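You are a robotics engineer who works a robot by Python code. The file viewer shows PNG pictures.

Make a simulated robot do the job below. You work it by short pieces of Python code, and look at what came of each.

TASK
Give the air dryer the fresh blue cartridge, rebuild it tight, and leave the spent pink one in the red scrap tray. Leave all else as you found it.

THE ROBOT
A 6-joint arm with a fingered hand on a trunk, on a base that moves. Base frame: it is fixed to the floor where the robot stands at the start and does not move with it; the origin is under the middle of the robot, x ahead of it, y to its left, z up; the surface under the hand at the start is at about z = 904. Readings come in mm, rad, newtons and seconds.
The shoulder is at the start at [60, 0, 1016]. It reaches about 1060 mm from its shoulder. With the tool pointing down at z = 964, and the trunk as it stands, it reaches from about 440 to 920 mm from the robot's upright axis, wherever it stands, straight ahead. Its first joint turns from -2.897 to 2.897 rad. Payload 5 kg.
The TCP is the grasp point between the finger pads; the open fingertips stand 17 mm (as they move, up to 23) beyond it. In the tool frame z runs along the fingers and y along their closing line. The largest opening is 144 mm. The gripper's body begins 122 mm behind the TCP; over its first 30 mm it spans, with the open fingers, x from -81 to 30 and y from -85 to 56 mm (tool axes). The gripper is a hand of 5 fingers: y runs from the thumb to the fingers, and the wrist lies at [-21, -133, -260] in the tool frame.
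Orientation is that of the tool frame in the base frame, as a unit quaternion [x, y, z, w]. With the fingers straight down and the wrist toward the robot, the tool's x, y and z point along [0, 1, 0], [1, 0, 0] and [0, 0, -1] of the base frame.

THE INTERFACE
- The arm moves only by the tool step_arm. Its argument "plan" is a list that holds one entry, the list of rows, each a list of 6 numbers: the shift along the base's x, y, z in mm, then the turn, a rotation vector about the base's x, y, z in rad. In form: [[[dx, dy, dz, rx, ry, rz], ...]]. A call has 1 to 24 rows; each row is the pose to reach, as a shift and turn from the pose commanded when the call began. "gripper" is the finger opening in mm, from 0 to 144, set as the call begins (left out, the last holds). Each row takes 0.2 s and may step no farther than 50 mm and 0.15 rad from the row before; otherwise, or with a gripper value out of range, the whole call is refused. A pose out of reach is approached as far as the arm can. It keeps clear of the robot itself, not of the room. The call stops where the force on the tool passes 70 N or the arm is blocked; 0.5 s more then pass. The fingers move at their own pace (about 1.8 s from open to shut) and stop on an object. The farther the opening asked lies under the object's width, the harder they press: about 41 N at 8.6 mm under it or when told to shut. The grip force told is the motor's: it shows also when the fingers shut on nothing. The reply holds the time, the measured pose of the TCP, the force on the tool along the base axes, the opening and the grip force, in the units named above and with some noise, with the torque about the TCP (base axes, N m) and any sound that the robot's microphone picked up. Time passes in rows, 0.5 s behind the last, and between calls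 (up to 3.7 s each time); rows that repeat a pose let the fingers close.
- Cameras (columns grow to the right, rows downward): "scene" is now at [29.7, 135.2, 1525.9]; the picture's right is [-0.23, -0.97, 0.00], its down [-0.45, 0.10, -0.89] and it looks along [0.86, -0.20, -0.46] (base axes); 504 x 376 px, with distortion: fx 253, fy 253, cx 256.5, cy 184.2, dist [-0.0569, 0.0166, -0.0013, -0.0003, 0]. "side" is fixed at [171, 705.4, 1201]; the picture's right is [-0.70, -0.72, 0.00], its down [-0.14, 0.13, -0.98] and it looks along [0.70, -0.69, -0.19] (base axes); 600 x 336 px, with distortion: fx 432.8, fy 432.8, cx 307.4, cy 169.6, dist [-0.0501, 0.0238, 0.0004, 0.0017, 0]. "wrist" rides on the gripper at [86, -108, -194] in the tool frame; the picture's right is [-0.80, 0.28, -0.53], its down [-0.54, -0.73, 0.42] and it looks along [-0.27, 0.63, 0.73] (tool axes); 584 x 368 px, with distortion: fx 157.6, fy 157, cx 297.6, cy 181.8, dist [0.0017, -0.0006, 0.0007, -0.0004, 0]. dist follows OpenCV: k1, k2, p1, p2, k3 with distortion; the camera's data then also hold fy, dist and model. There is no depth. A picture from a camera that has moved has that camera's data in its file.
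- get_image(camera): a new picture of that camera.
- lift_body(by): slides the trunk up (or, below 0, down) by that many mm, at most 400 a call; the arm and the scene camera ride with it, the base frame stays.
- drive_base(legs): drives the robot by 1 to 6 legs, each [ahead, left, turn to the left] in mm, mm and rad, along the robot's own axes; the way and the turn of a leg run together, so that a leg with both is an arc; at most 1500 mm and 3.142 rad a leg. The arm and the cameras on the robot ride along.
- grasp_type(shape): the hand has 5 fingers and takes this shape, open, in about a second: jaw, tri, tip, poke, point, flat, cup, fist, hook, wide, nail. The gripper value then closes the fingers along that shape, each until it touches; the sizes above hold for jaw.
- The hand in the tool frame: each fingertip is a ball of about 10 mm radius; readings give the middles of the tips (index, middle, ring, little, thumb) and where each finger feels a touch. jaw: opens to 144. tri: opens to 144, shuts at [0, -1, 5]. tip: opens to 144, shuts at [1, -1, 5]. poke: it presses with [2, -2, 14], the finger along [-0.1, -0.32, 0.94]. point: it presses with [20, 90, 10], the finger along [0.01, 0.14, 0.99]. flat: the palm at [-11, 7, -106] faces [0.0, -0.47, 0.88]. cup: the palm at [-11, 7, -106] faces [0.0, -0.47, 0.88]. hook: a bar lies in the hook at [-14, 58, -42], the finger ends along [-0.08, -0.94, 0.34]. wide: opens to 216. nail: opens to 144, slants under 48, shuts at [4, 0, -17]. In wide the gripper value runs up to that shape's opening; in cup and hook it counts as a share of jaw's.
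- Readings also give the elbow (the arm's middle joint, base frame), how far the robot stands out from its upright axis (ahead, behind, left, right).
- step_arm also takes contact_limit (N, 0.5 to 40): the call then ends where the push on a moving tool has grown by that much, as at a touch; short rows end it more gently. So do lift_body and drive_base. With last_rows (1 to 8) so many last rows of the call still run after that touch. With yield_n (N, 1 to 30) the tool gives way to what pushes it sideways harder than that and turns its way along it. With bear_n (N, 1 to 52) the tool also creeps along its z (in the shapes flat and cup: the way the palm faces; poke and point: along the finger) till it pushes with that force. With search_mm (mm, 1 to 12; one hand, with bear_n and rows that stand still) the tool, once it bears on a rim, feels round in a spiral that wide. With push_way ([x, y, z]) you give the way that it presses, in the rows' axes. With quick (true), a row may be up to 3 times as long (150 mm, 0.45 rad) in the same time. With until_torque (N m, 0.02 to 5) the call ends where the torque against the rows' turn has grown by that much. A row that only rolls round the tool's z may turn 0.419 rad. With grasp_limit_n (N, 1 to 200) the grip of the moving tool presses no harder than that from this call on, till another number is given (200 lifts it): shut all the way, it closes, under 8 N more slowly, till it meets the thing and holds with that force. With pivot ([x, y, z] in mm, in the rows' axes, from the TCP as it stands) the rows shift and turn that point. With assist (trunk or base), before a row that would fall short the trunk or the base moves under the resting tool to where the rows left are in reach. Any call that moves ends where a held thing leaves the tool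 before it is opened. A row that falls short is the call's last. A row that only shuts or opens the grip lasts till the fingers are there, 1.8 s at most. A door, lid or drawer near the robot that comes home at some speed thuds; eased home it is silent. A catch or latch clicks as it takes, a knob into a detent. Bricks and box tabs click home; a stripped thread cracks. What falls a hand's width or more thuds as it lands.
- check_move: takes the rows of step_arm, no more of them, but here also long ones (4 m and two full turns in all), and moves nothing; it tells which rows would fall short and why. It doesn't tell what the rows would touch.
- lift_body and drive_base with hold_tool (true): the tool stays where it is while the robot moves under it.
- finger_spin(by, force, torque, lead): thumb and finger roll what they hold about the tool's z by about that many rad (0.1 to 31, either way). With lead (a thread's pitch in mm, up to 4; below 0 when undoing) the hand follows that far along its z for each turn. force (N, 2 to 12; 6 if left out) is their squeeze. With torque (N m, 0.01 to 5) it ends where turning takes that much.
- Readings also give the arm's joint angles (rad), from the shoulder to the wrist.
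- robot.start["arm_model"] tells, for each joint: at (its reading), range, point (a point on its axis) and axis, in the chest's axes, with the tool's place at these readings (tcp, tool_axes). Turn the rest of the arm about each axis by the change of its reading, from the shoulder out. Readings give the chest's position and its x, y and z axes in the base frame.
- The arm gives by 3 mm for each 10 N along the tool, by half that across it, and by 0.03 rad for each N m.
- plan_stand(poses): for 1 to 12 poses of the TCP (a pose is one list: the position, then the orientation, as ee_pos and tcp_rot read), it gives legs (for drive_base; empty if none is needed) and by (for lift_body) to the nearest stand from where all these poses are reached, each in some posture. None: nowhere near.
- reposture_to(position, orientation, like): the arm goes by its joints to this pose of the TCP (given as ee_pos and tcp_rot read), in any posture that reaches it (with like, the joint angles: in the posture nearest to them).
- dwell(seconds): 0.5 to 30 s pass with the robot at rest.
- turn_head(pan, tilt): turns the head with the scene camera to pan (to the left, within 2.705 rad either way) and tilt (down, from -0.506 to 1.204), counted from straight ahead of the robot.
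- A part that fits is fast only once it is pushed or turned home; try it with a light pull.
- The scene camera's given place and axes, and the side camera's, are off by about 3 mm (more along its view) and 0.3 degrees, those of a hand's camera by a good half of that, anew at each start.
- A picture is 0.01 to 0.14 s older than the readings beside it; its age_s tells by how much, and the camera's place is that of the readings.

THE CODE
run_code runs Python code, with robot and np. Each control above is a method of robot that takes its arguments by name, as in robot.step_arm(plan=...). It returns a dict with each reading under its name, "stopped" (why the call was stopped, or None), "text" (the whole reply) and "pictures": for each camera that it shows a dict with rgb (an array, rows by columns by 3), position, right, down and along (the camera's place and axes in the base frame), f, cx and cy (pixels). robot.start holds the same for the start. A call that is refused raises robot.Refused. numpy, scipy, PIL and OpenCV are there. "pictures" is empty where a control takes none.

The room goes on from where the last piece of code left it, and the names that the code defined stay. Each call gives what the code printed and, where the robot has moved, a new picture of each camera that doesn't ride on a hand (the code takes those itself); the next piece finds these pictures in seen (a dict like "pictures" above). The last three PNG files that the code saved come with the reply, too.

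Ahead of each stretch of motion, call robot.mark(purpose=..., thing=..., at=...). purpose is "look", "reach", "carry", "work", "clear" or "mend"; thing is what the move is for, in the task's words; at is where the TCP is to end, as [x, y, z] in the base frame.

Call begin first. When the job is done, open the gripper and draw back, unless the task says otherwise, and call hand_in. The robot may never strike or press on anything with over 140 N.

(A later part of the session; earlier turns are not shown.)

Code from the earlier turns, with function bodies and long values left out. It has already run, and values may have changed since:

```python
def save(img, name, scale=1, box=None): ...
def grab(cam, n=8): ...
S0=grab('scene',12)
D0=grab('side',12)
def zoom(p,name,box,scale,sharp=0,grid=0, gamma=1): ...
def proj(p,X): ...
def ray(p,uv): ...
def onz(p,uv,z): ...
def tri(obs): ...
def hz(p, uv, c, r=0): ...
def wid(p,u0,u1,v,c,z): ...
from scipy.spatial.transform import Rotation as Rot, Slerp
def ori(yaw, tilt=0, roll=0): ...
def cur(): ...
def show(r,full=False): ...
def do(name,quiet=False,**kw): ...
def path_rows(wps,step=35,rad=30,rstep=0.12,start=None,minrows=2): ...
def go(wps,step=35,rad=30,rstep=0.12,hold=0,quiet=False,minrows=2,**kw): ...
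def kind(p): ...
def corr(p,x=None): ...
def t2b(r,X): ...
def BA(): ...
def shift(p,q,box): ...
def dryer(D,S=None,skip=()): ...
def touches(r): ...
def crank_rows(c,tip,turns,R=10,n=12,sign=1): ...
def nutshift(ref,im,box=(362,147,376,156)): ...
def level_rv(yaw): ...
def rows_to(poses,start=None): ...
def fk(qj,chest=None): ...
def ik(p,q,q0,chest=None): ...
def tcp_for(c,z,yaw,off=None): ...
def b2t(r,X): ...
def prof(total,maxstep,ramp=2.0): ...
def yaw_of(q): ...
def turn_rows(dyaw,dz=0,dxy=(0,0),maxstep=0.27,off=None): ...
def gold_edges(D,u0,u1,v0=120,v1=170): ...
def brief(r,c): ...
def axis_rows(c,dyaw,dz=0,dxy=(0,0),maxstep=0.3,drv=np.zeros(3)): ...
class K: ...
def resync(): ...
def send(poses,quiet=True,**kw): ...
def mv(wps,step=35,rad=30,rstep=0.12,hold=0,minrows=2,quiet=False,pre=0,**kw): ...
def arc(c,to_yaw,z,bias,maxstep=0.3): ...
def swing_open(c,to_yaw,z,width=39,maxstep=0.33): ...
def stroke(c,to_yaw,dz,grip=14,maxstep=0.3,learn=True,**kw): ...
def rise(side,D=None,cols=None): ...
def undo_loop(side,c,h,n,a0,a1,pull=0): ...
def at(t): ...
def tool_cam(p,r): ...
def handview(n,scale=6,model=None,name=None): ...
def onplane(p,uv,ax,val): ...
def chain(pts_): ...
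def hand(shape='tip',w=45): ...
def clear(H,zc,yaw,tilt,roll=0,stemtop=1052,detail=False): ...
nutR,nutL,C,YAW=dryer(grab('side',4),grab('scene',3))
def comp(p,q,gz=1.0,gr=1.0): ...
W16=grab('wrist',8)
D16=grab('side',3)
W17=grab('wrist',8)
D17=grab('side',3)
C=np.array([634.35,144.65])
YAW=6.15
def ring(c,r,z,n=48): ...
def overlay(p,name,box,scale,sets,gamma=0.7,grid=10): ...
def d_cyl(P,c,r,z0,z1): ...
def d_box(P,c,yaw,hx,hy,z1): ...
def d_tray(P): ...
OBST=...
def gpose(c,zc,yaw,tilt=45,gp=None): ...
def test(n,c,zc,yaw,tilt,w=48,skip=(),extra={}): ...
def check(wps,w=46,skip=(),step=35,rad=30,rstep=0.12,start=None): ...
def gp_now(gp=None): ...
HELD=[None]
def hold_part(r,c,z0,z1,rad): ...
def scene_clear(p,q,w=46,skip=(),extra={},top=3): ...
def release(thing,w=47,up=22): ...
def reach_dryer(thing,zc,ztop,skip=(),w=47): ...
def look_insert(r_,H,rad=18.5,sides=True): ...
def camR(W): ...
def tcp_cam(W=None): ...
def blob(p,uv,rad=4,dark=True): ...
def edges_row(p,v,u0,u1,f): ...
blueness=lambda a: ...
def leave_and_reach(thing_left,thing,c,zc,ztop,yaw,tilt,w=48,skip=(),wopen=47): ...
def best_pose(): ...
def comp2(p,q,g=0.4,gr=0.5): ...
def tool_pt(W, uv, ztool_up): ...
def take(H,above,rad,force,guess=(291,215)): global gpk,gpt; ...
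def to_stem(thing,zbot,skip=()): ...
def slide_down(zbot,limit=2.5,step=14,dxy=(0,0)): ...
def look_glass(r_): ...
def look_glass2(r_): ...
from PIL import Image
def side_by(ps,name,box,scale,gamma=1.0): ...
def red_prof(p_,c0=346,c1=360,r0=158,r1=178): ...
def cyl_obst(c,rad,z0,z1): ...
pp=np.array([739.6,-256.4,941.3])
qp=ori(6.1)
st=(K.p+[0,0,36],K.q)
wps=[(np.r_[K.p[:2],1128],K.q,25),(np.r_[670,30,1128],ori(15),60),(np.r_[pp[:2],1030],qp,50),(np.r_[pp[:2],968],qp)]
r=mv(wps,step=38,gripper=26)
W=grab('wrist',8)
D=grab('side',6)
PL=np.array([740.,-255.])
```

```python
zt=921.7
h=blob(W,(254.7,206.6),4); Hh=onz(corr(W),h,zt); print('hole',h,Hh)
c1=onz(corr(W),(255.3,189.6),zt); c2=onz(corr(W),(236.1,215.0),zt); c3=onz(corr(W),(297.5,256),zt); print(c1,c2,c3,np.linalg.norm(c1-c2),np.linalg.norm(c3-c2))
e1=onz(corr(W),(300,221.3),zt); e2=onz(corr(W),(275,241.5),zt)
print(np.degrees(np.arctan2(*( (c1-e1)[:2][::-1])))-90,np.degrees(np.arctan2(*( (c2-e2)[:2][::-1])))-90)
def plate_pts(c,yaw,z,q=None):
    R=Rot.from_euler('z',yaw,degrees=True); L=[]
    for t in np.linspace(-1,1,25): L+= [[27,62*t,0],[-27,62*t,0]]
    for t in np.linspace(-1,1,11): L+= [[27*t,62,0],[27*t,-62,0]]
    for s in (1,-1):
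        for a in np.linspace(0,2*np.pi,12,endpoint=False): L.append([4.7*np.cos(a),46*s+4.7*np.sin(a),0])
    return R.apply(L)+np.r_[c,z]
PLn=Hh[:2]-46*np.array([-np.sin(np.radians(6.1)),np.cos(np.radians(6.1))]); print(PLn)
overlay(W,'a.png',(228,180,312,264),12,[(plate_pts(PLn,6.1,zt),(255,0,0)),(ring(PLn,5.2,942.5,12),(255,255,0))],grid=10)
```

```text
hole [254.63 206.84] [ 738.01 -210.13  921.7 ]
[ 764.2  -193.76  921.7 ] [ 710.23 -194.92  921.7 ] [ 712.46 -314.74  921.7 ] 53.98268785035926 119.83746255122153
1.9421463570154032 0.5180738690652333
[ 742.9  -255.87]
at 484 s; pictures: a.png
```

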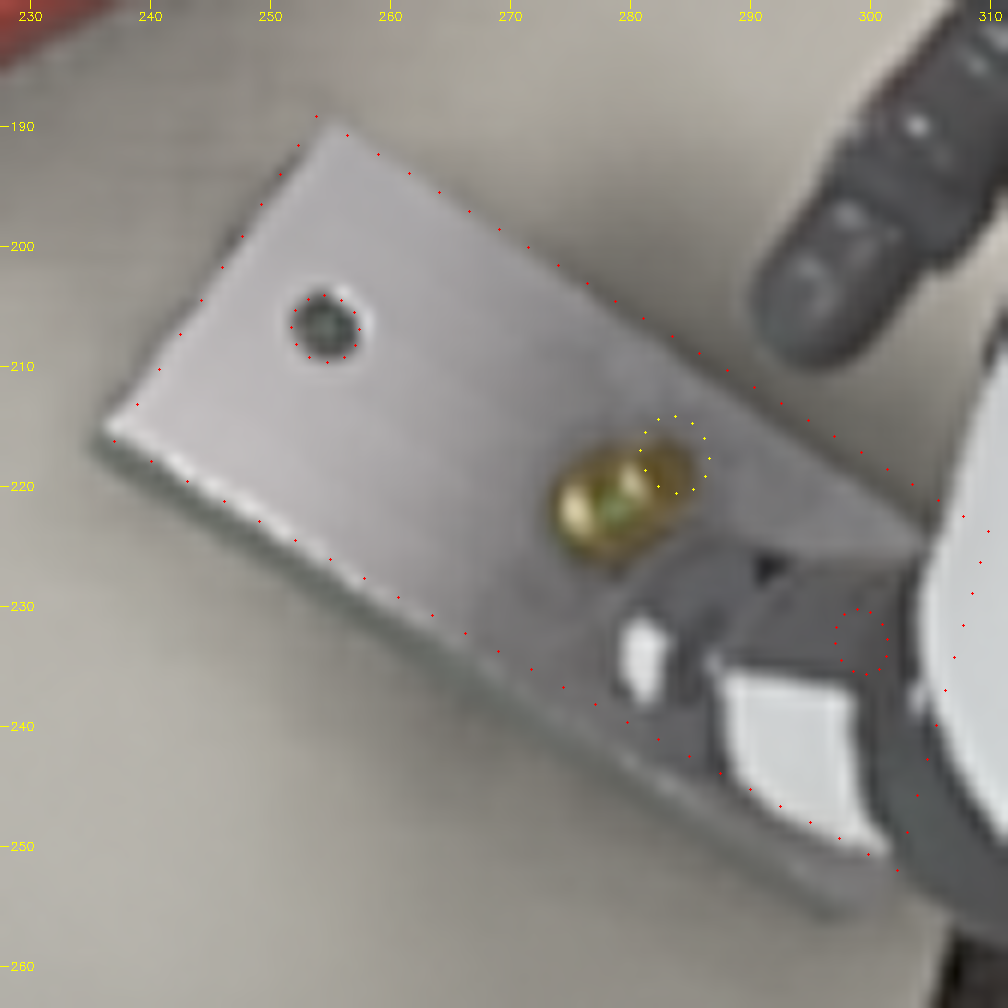

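```python
yw=1.3
PLn=(c1+c2)[:2]/2-62*np.array([-np.sin(np.radians(yw)),np.cos(np.radians(yw))]); print(PLn, Hh[:2]-46*np.array([-np.sin(np.radians(yw)),np.cos(np.radians(yw))]))
PLn=np.array([738.7,-256.2])
overlay(W,'a.png',(228,180,312,264),12,[(plate_pts(PLn,yw,zt),(255,0,0)),(ring(PLn,5.2,942.5,12),(255,255,0)),(ring(PLn,7,922,12),(0,255,0))],grid=10)
zoom(W16,'b.png',(228,160,330,264),10,grid=10)
zoom(W17,'c.png',(228,160,330,264),10,grid=10)
print(tcp_cam(W16)[0],tcp_cam(W17)[0],yaw_of(tcp_cam(W16)[1]))
```

```text
[ 738.62 -256.32] [ 739.05 -256.12]
[ 634.95  142.12 1099.06] [ 636.29  144.37 1140.02] 6.283414577868227
at 484 s; pictures: a.png, b.png, c.png
```

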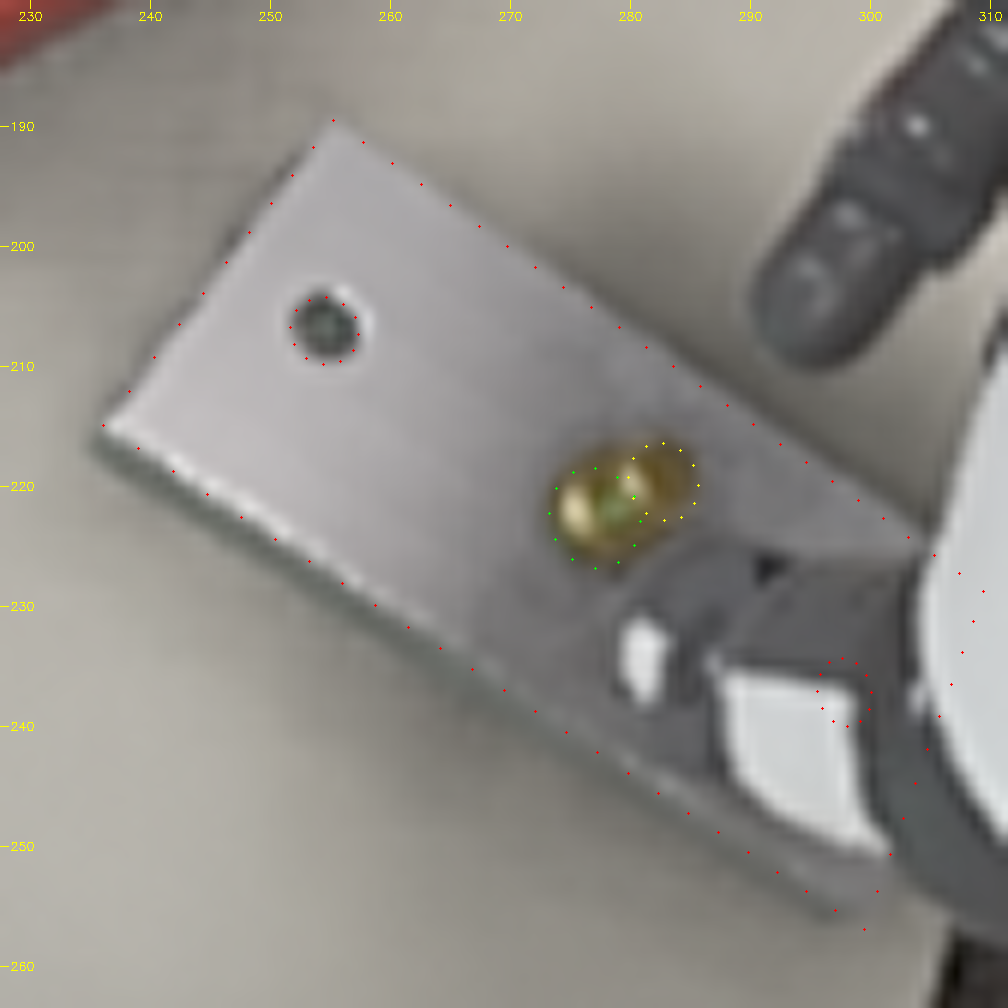

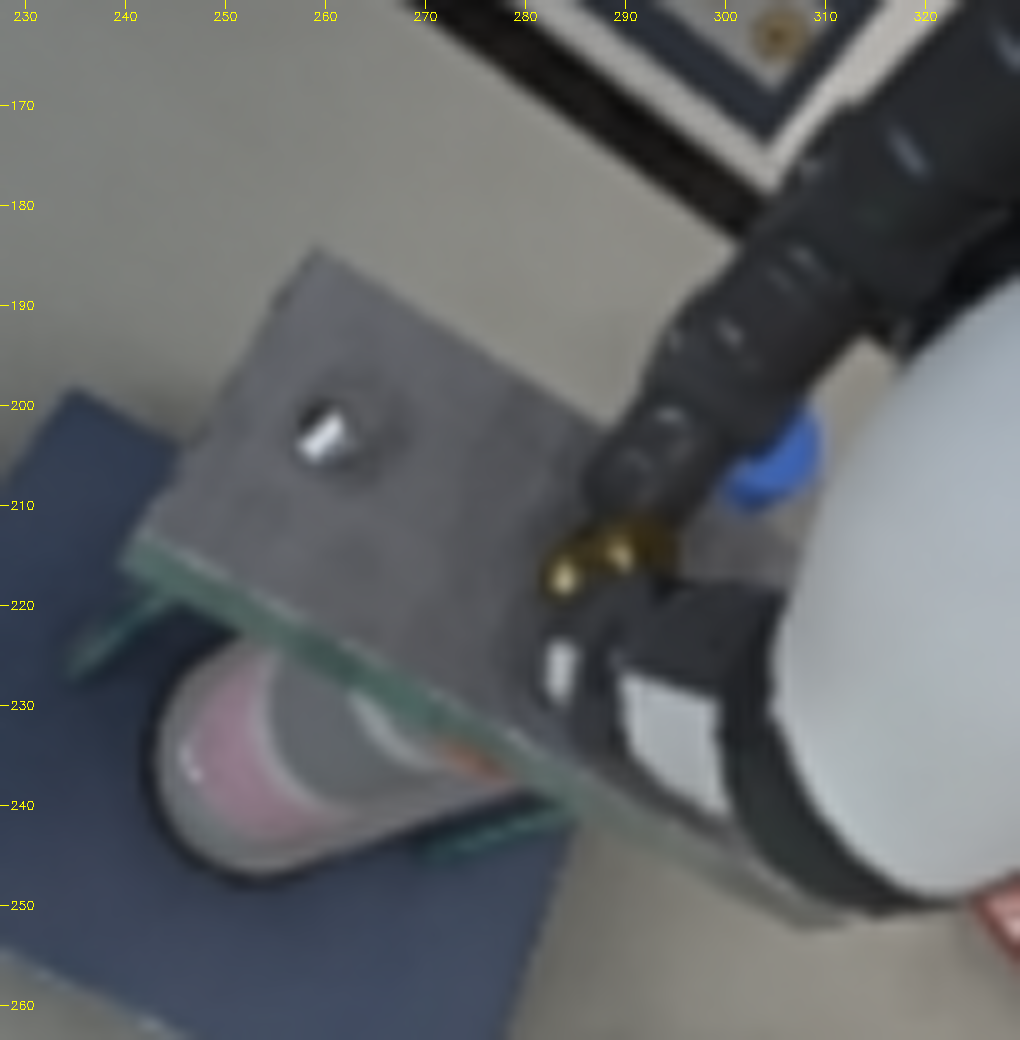

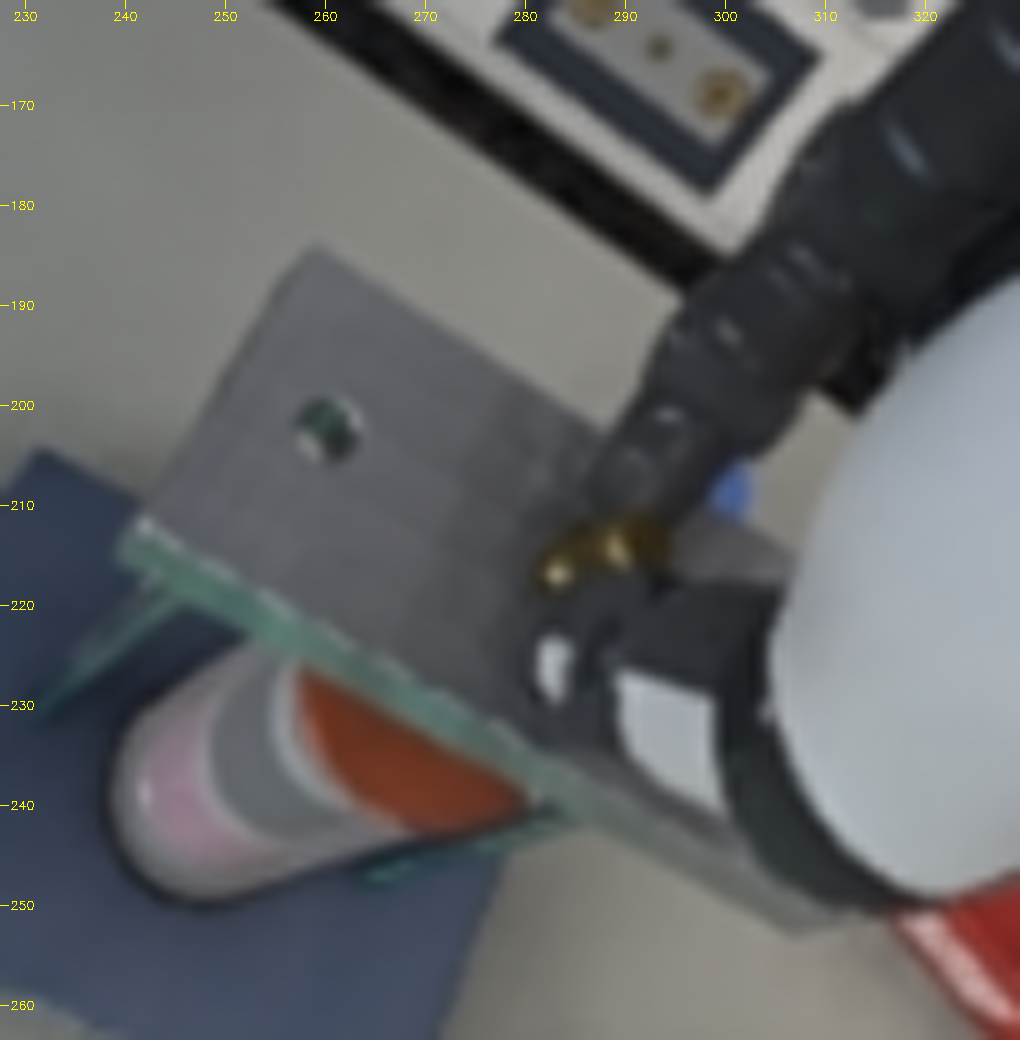

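```python
PL=np.array([738.7,-256.2]); q=ori(1.4)
p=np.r_[PL,941.0]-q.apply([0.4,-0.4,0]); 
pm,qm=best_pose(); print(pm-K.p)
p2=p-0.3*(pm-K.p); print(p,p2)
r=mv([(p2,q)],step=11,gripper=21,quiet=True); print(r['ee_pos'],r['ft_force'],r.get('touch'),r['width'])
W=grab('wrist',8); pc,qc=tcp_cam(W); print(pc,yaw_of(qc))
pb,qb=best_pose(); print(qb.inv().apply(np.r_[PL,935]-pb), qc.inv().apply(np.r_[PL,935]-pc))
overlay(W,'a.png',(228,160,330,264),10,[(plate_pts(PL,yw,zt),(255,0,0)),(ring(PL,5.2,942.5,12),(255,255,0)),(ring(PL,7,922,12),(0,255,0))],grid=10)
```

```text
[ 1.8  -2.58  0.44]
[ 739.11 -256.59  941.  ] [ 738.57 -255.82  940.87]
[741.0, -258.2, 941.9] [0.7, 0.4, -0.2] None 19.9
[ 739.44 -256.46  938.9 ] 1.460834526780059
[ 1.17 -1.49  5.4 ] [ 0.28 -0.73  3.9 ]
at 486 s; pictures: scene, side, a.png
```

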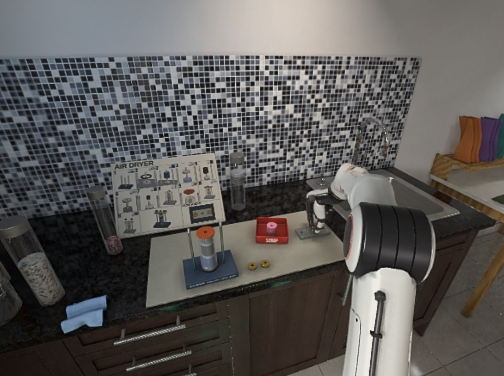

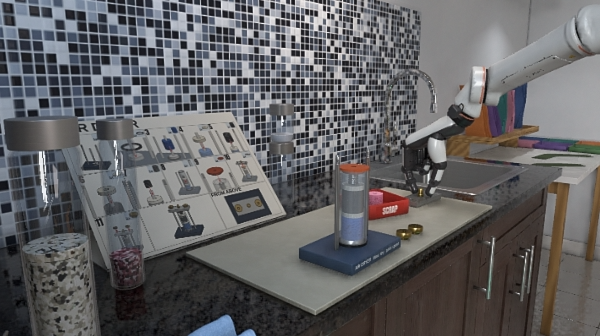

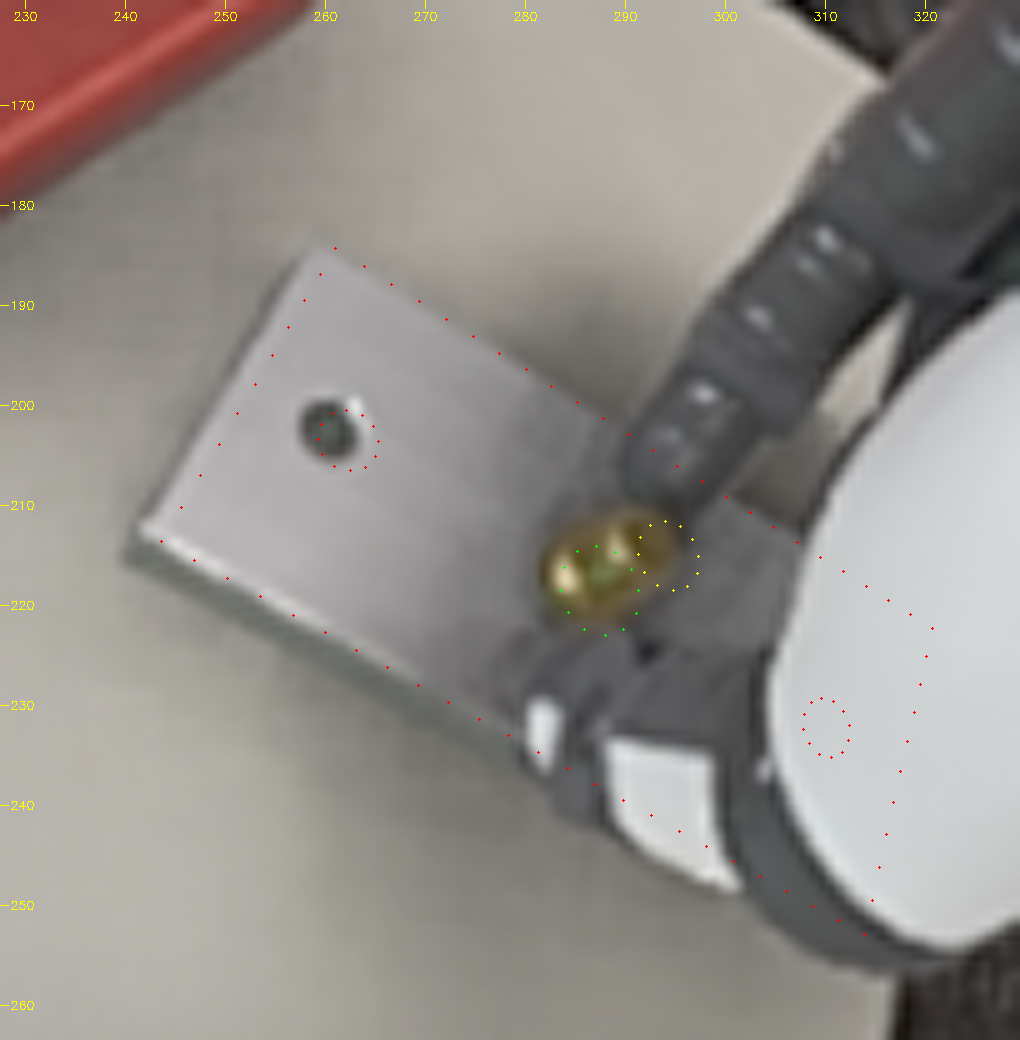

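```python
from scipy.optimize import minimize
from scipy.ndimage import map_coordinates, gaussian_filter
def plate_fit(W,x0,free=(0,1,2,3),show=None,zoomk=10):
    # plate top-face pose in tool frame: x,y,z,yaw,(rx,ry)
    pc,qc=tcp_cam(W); cw=corr(W); g=gaussian_filter(W['f32'],(0.5,0.5,0))
    def T(x,L): return pc+qc.apply(Rot.from_euler('zxy',[x[3],x[4],x[5]],degrees=True).apply(L)+x[:3])
    E=[];N=[]
    for t in np.linspace(12,58,16): E.append([t,27,0]); N.append([0,1,0])
    for t in np.linspace(-24,24,14): E.append([62,t,0]); N.append([1,0,0])
    for t in np.linspace(-5,58,18): E.append([t,-27,14]); N.append([0,-1,0])
    for t in np.linspace(-5,58,18): E.append([t,-27,0]); N.append([0,-1,0])
    for a in np.linspace(0,2*np.pi,16,endpoint=False): E.append([46+4.7*np.cos(a),4.7*np.sin(a),0]); N.append([np.cos(a),np.sin(a),0])
    E=np.array(E,float);N=np.array(N,float)
    def cost(v):
        x=np.array(x0,float); x[list(free)]=v
        a=proj(cw,T(x,E+0.9*N)); b=proj(cw,T(x,E-0.9*N))
        A=np.array([map_coordinates(g[...,c],a[:,::-1].T,order=3) for c in range(3)]); B=np.array([map_coordinates(g[...,c],b[:,::-1].T,order=3) for c in range(3)])
        return -np.sqrt(np.linalg.norm(A-B,axis=0)+1).sum()
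    best=None
    rng=np.random.default_rng(0)
    for k in range(6):
        v0=np.array(x0,float)[list(free)]+(rng.normal(size=len(free))*0.8 if k else 0)
        o=minimize(cost,v0,method='Nelder-Mead',options=dict(xatol=0.03,fatol=0.01,initial_simplex=np.vstack([v0,v0+np.eye(len(free))])))
        if best is None or o.fun<best.fun: best=o
    x=np.array(x0,float); x[list(free)]=best.x
    if show:
        nip=np.array([[5.2*np.cos(a),5.2*np.sin(a),-20.5] for a in np.linspace(0,6.28,12)])
        overlay(W,show,(228,170,320,260),zoomk,[(T(x,E),(255,0,0)),(T(x,nip),(255,255,0))],grid=10)
    return x,best.fun
import time; t0=time.time()
print(plate_fit(W,[1.5,-0.5,19.5,0,0,0],show='a.png'),time.time()-t0)
print(plate_fit(W17,[1.5,-0.5,19.5,0,0,0],show='b.png'))
```

```text
(array([ 3.09, -0.61, 18.25,  0.01,  0.  ,  0.  ]), np.float64(-538.6503295898438)) 26.203768968582153
(array([ 4.36, -0.04, 18.88, -0.93,  0.  ,  0.  ]), np.float64(-441.9189758300781))
at 486 s; pictures: a.png, b.png
```

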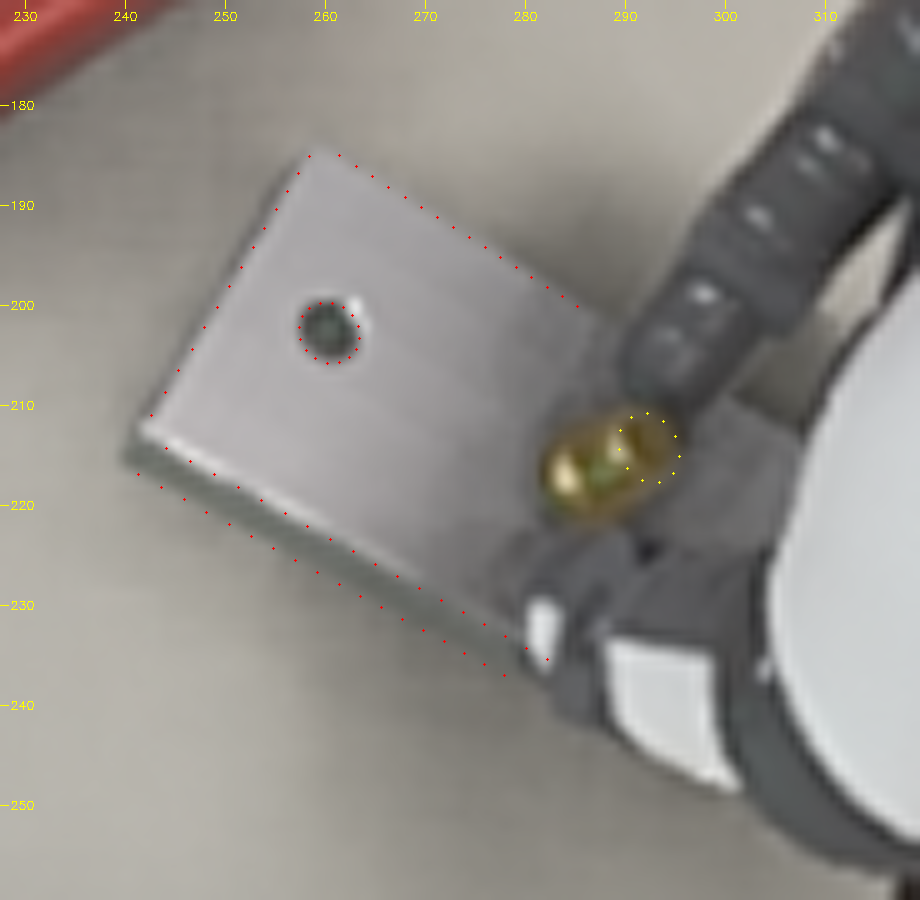

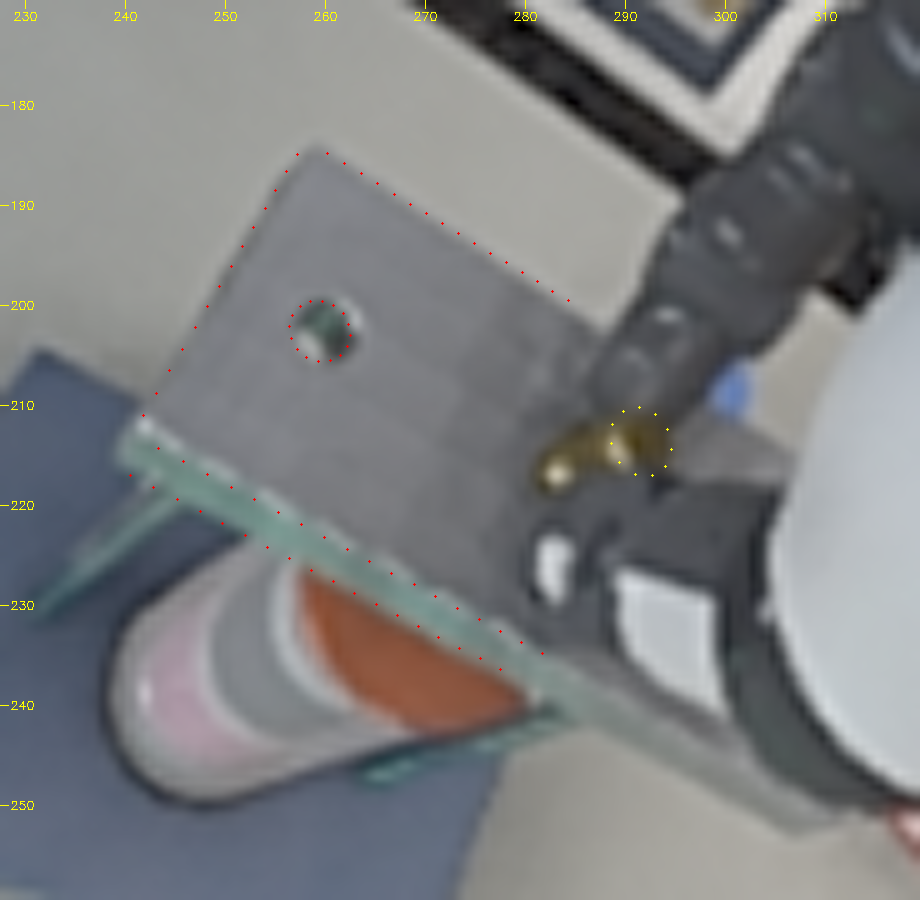

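```python
r=send([(K.p+[-0.3,2.3,0.2],K.q)]); print(r['ee_pos'],r['ft_force'])
W=grab('wrist',8); h=blob(W,(261.5,203),4); print(h, tool_pt(W,h,-14.0)[0])
zoom(W,'a.png',(228,170,320,260),10,grid=10)
```

```text
[739.4, -255.4, 941.0] [0.3, 0.6, 0.7]
[261.55 204.17] [46.56 -1.51 18.54]
at 486 s; pictures: scene, side, a.png
```

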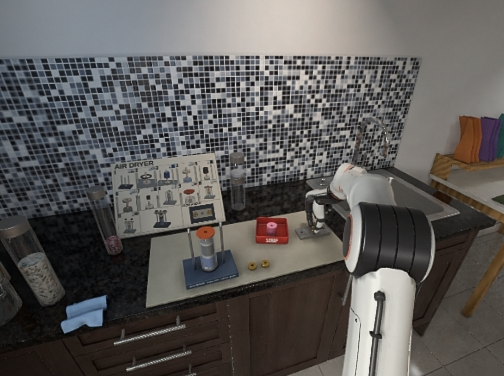

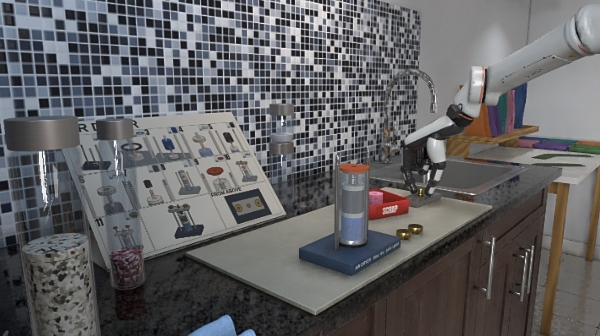

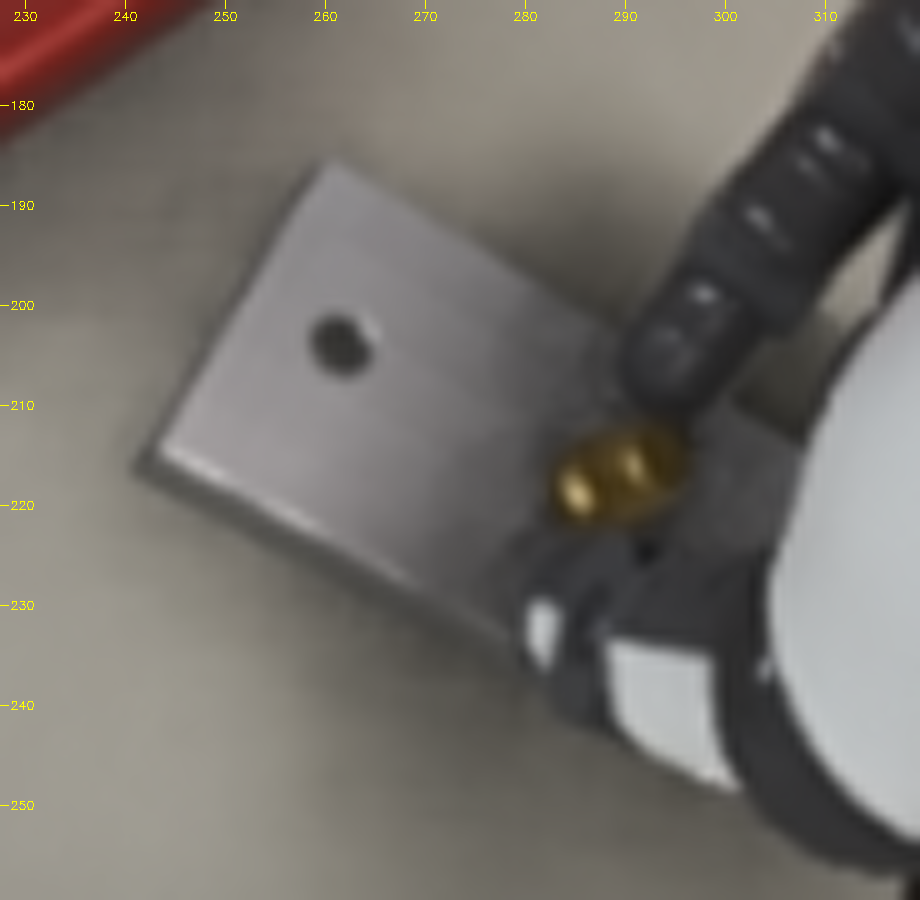

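```python
r=send([(K.p,K.q)],gripper=0,grasp_limit_n=14); print(r['width'],r['finger_force'],r.get('touch'),r['ft_force'],r['ee_pos'],r['fingertips'])
W=grab('wrist',8); Wp0=W
x,f=plate_fit(W,[0.6,-1.2,18.5,0,0,0],show='a.png'); print(x,f)
```

```text
6.2 13.9 [[1.1, 6.5, 6.4], None, None, None, [1.1, -5.4, 4.4]] [0.0, 0.9, -0.2] [739.2, -255.6, 940.1] [[2.1, 13.1, 6.1], [-11.7, -5.7, -71.8], [-35.9, -9.6, -81.9], [-50.8, -11.0, -91.2], [-0.3, -14.2, 4.0]]
[ 0.48 -1.68 18.91 -0.07  0.    0.  ] -527.444580078125
at 487 s; pictures: scene, side, a.png
```

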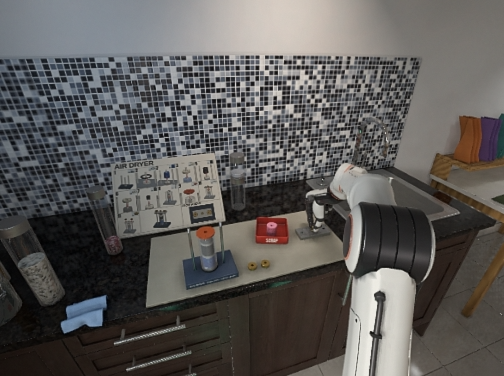

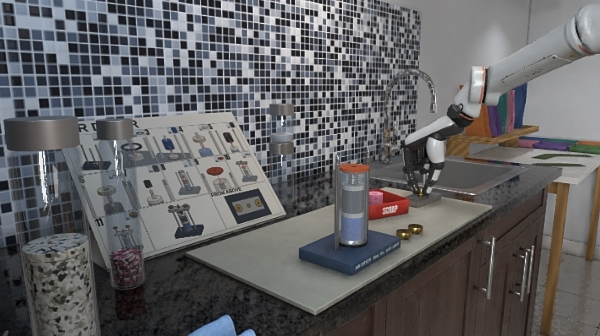

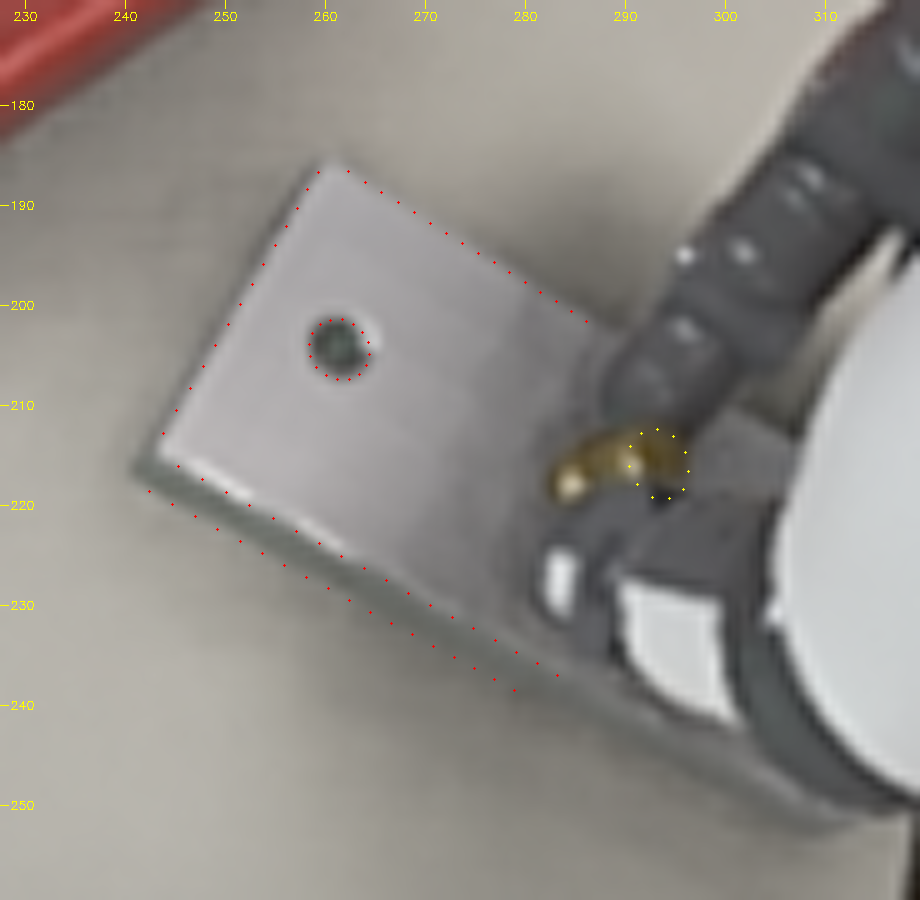

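```python
PX=x.copy()
HELD[0]=np.array([[a,b,c] for a in np.linspace(-59,59,9) for b in (-24,0,24) for c in (22,30)])+[0.5,-1.6,0]
OBST.pop('plate',None)
q=ori(YAW); p=np.r_[C,1130]-q.apply([0.5,-1.3,0]); print(p)
wps=[(K.p+[0,0,90],K.q,60),(np.r_[690,-50,1152],ori(4),80),(np.r_[p[:2],1152],q,22),(p,q)]
print(check(wps,w=8,skip=('mat',),step=30))
robot.mark(purpose="carry",thing="top plate",at=[float(p[0]),float(p[1]),1098.5])
r=mv(wps,step=29)
W=grab('wrist',8); D=grab('side',6); S=grab('scene',6)
x,f=plate_fit(W,PX,show='a.png'); print(x,f)
zoom(D,'b.png',(315,125,395,180),12,grid=5)
zoom(S,'c.png',(175,205,235,245),16,grid=5)
```

```text
[ 635.7   144.29 1130.  ]
rows 21 worst [((6.5, 'rodL', 'part'), 20), ((11.3, 'rodL', 'part'), 19), ((24.1, 'rodL', 'part'), 18)] min q6 0.8259883860359426 min q4 1.275246517892723 max dq 0.06853512019594085
6.5
t: 492.7 | ee_pos: [637.7, 142.4, 1129.8] | tcp_rot: [0.668, 0.744, 0.002, 0.0] | ft_force: [0.4, 0.3, -2.1] | ft_torque: [0.02, -0.03, -0.03] | width: 5.1 | finger_force: 14.3 | fingertips: [[2.1, 13.1, 6.1], [-12.1, -3.5, -82.4], [-36.4, -6.0, -92.5], [-52.1, -8.3, -100.3], [1.3, -14.8, 4.2]] | touch: [[1.3, 5.4, 5.8], -, -, -, [1.4, -5.8, 5.3]] | joint angles: [-0.232, 0.016, 0.0, 1.599, -0.37, 1.031, -0.113] | joints allow a turn about the tool's z of: [1.745, -1.92]
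   err [ 2.   -1.89 -0.2 ] [ 0.17 -0.15  0.01]
[ 1.75 -0.25 20.57  2.62  0.    0.  ] -447.9206848144531
at 493 s; pictures: scene, side, a.png, b.png, c.png
```

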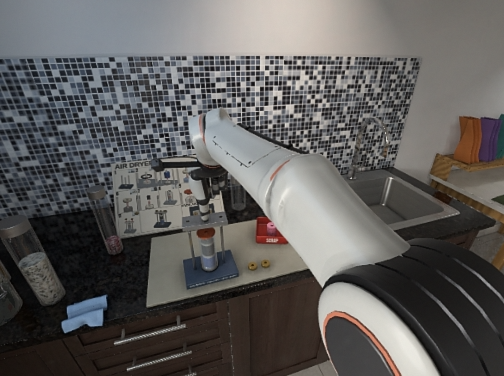

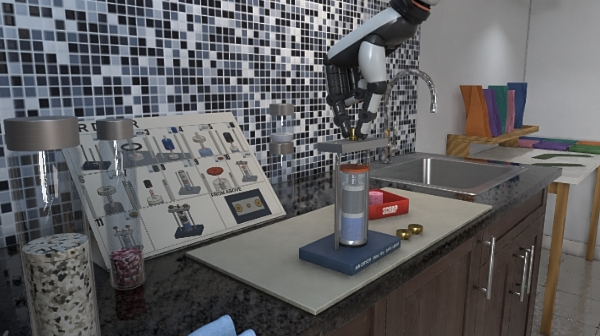

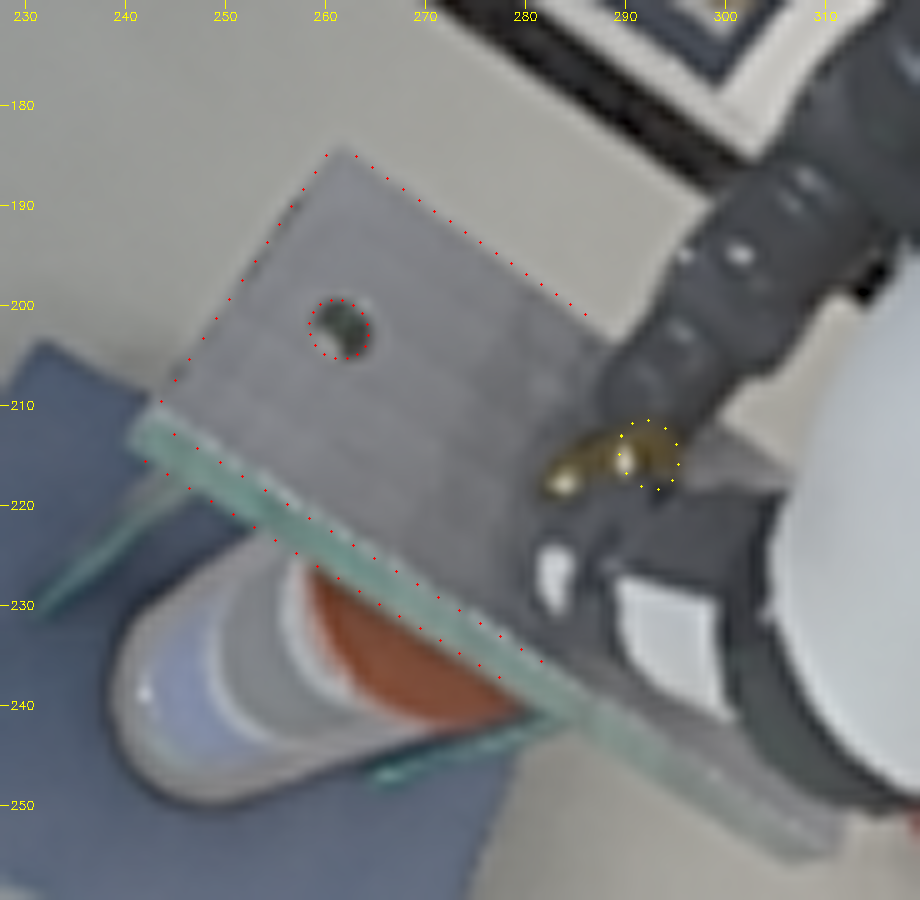

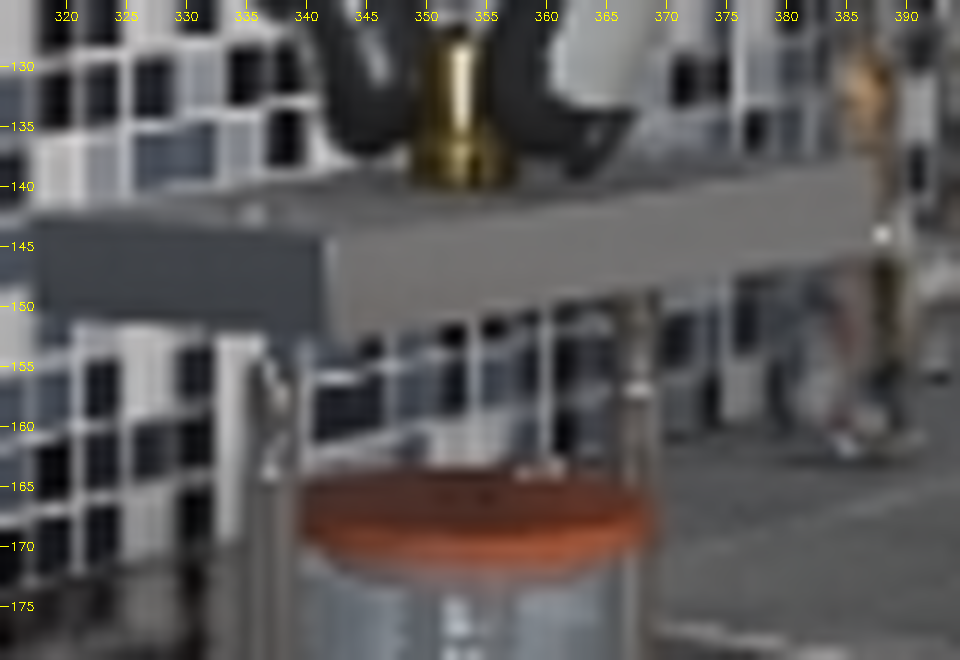

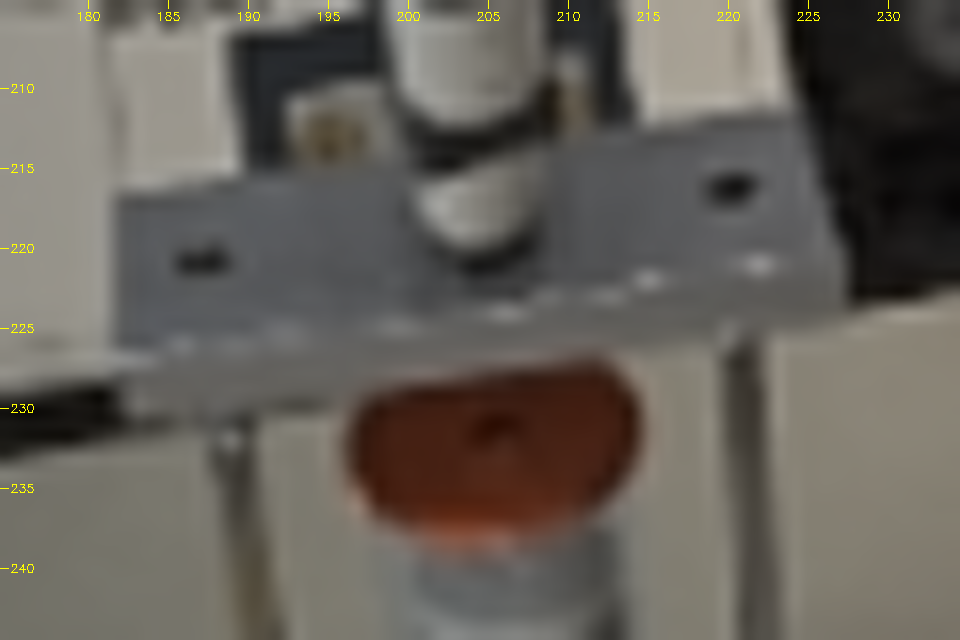

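```python
from scipy.ndimage import spline_filter
def mk_img(p_):
    g=gaussian_filter(p_['f32'],(0.5,0.5,0)); return [spline_filter(g[...,c]) for c in range(3)]
def seg(a,b,n,nv): return [(np.array(a,float)+(np.array(b,float)-a)*t,nv) for t in np.linspace(0,1,n)]
def circ(cy,r,z,n): return [([r*np.cos(a),cy+r*np.sin(a),z],[np.cos(a),np.sin(a),0]) for a in np.linspace(0,2*np.pi,n,endpoint=False)]
# plate frame: x across (away from robot), y along (left), z up, origin top centre
ED={'wrist':seg([27,14,0],[27,58,0],14,[1,0,0])+seg([-24,62,0],[24,62,0],12,[0,1,0])+seg([-27,-5,-14],[-27,58,-14],14,[-1,0,0])+seg([-27,-58,-14],[-27,-25,-14],8,[-1,0,0])+seg([-27,-5,0],[-27,58,0],14,[-1,0,0])+circ(46,4.7,0,12),
    'side':seg([-27,-58,-14],[-27,58,-14],20,[0,0,-1])+seg([-27,-58,0],[-27,58,0],20,[0,0,1])+seg([-24,62,-14],[24,62,-14],12,[0,0,-1])+seg([-24,62,0],[24,62,0],12,[0,0,1])+seg([-27,62,-12],[-27,62,-2],10,[0.77,0.64,0])+seg([27,62,-12],[27,62,-2],8,[0.77,0.64,0])+seg([-27,-62,-12],[-27,-62,-2],8,[0.77,0.64,0]),
    'scene':seg([27,20,0],[27,58,0],10,[1,0,0])+seg([27,-58,0],[27,-25,0],10,[1,0,0])+seg([-24,62,0],[24,62,0],12,[0,1,0])+seg([-24,-62,0],[24,-62,0],12,[0,1,0])+seg([-27,-58,-14],[-27,58,-14],20,[0,0,1])+circ(46,4.7,0,10)+circ(-46,4.7,0,10)}
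def PT(x,L): return Rot.from_euler('zxy',x[3:6],degrees=True).apply(L)+x[:3]
def plate_fit3(pics,x0,free=(0,1,2,3,4,5),show=True,n=3):
    G_={k:(corr(p_),mk_img(p_),np.array([e[0] for e in ED[k]],float),np.array([e[1] for e in ED[k]],float),{'wrist':0.9,'side':1.0,'scene':1.6}[k]) for k,p_ in pics.items()}
    def cost(v):
        x=np.array(x0,float); x[list(free)]=v; s=0
        for k,(cw,g,E,N,d) in G_.items():
            uv=proj(cw,PT(x,np.vstack([E+d*N,E-d*N]))); V=np.array([map_coordinates(g[c],uv[:,::-1].T,order=3,prefilter=False) for c in range(3)])
            s-=np.sqrt(np.linalg.norm(V[:,:len(E)]-V[:,len(E):],axis=0)+1).sum()
        return s
    rng=np.random.default_rng(0); best=None
    for k in range(n):
        v0=np.array(x0,float)[list(free)]+(rng.normal(size=len(free))*0.7 if k else 0)
        o=minimize(cost,v0,method='Nelder-Mead',options=dict(xatol=0.03,fatol=0.02,initial_simplex=np.vstack([v0,v0+np.eye(len(free))])))
        if best is None or o.fun<best.fun: best=o
    x=np.array(x0,float); x[list(free)]=best.x
    if show:
        for k,nm,box,sc in [('wrist','a.png',(228,170,320,260),10),('side','b.png',(312,125,395,180),12),('scene','c.png',(175,205,235,245),16)]:
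            if k in pics: overlay(pics[k],nm,box,sc,[(PT(x,G_[k][2]),(255,0,0))],grid=10)
    return x
xs=plate_fit3({'side':D16,'wrist':W16},[*C,1080,YAW,0,0],show=False); print('seated ref',xs)
xs0=plate_fit3({'side':D0,'scene':S0},[*C,1080,YAW,0,0],show=False); print('start',xs0)
x0=[636.5,144,1110,3.5,0,0]
print('side+scene',plate_fit3({'side':D,'scene':S},x0,show=False))
print('side+wrist',plate_fit3({'side':D,'wrist':W},x0,show=False))
xp=plate_fit3({'side':D,'scene':S,'wrist':W},x0); print('all',xp)
print(PT(xp,[[0,46,-14],[0,-46,-14]]),nutL,nutR)
```

```text
seated ref [ 634.23  146.03 1079.69    6.31   -0.54   -0.39]
start [ 634.33  144.13 1080.82    4.99   -0.74   -3.82]
side+scene [ 634.57  144.72 1110.27    1.08    0.21    2.11]
side+wrist [ 635.82  143.38 1109.86    1.31    0.24    2.59]
all [ 635.66  143.96 1109.81    1.35    0.38    2.89]
[[ 633.89  190.04 1096.19]
 [ 636.03   98.07 1095.47]] [629.29 190.54] [639.05  98.94]
at 493 s; pictures: a.png, b.png, c.png
```

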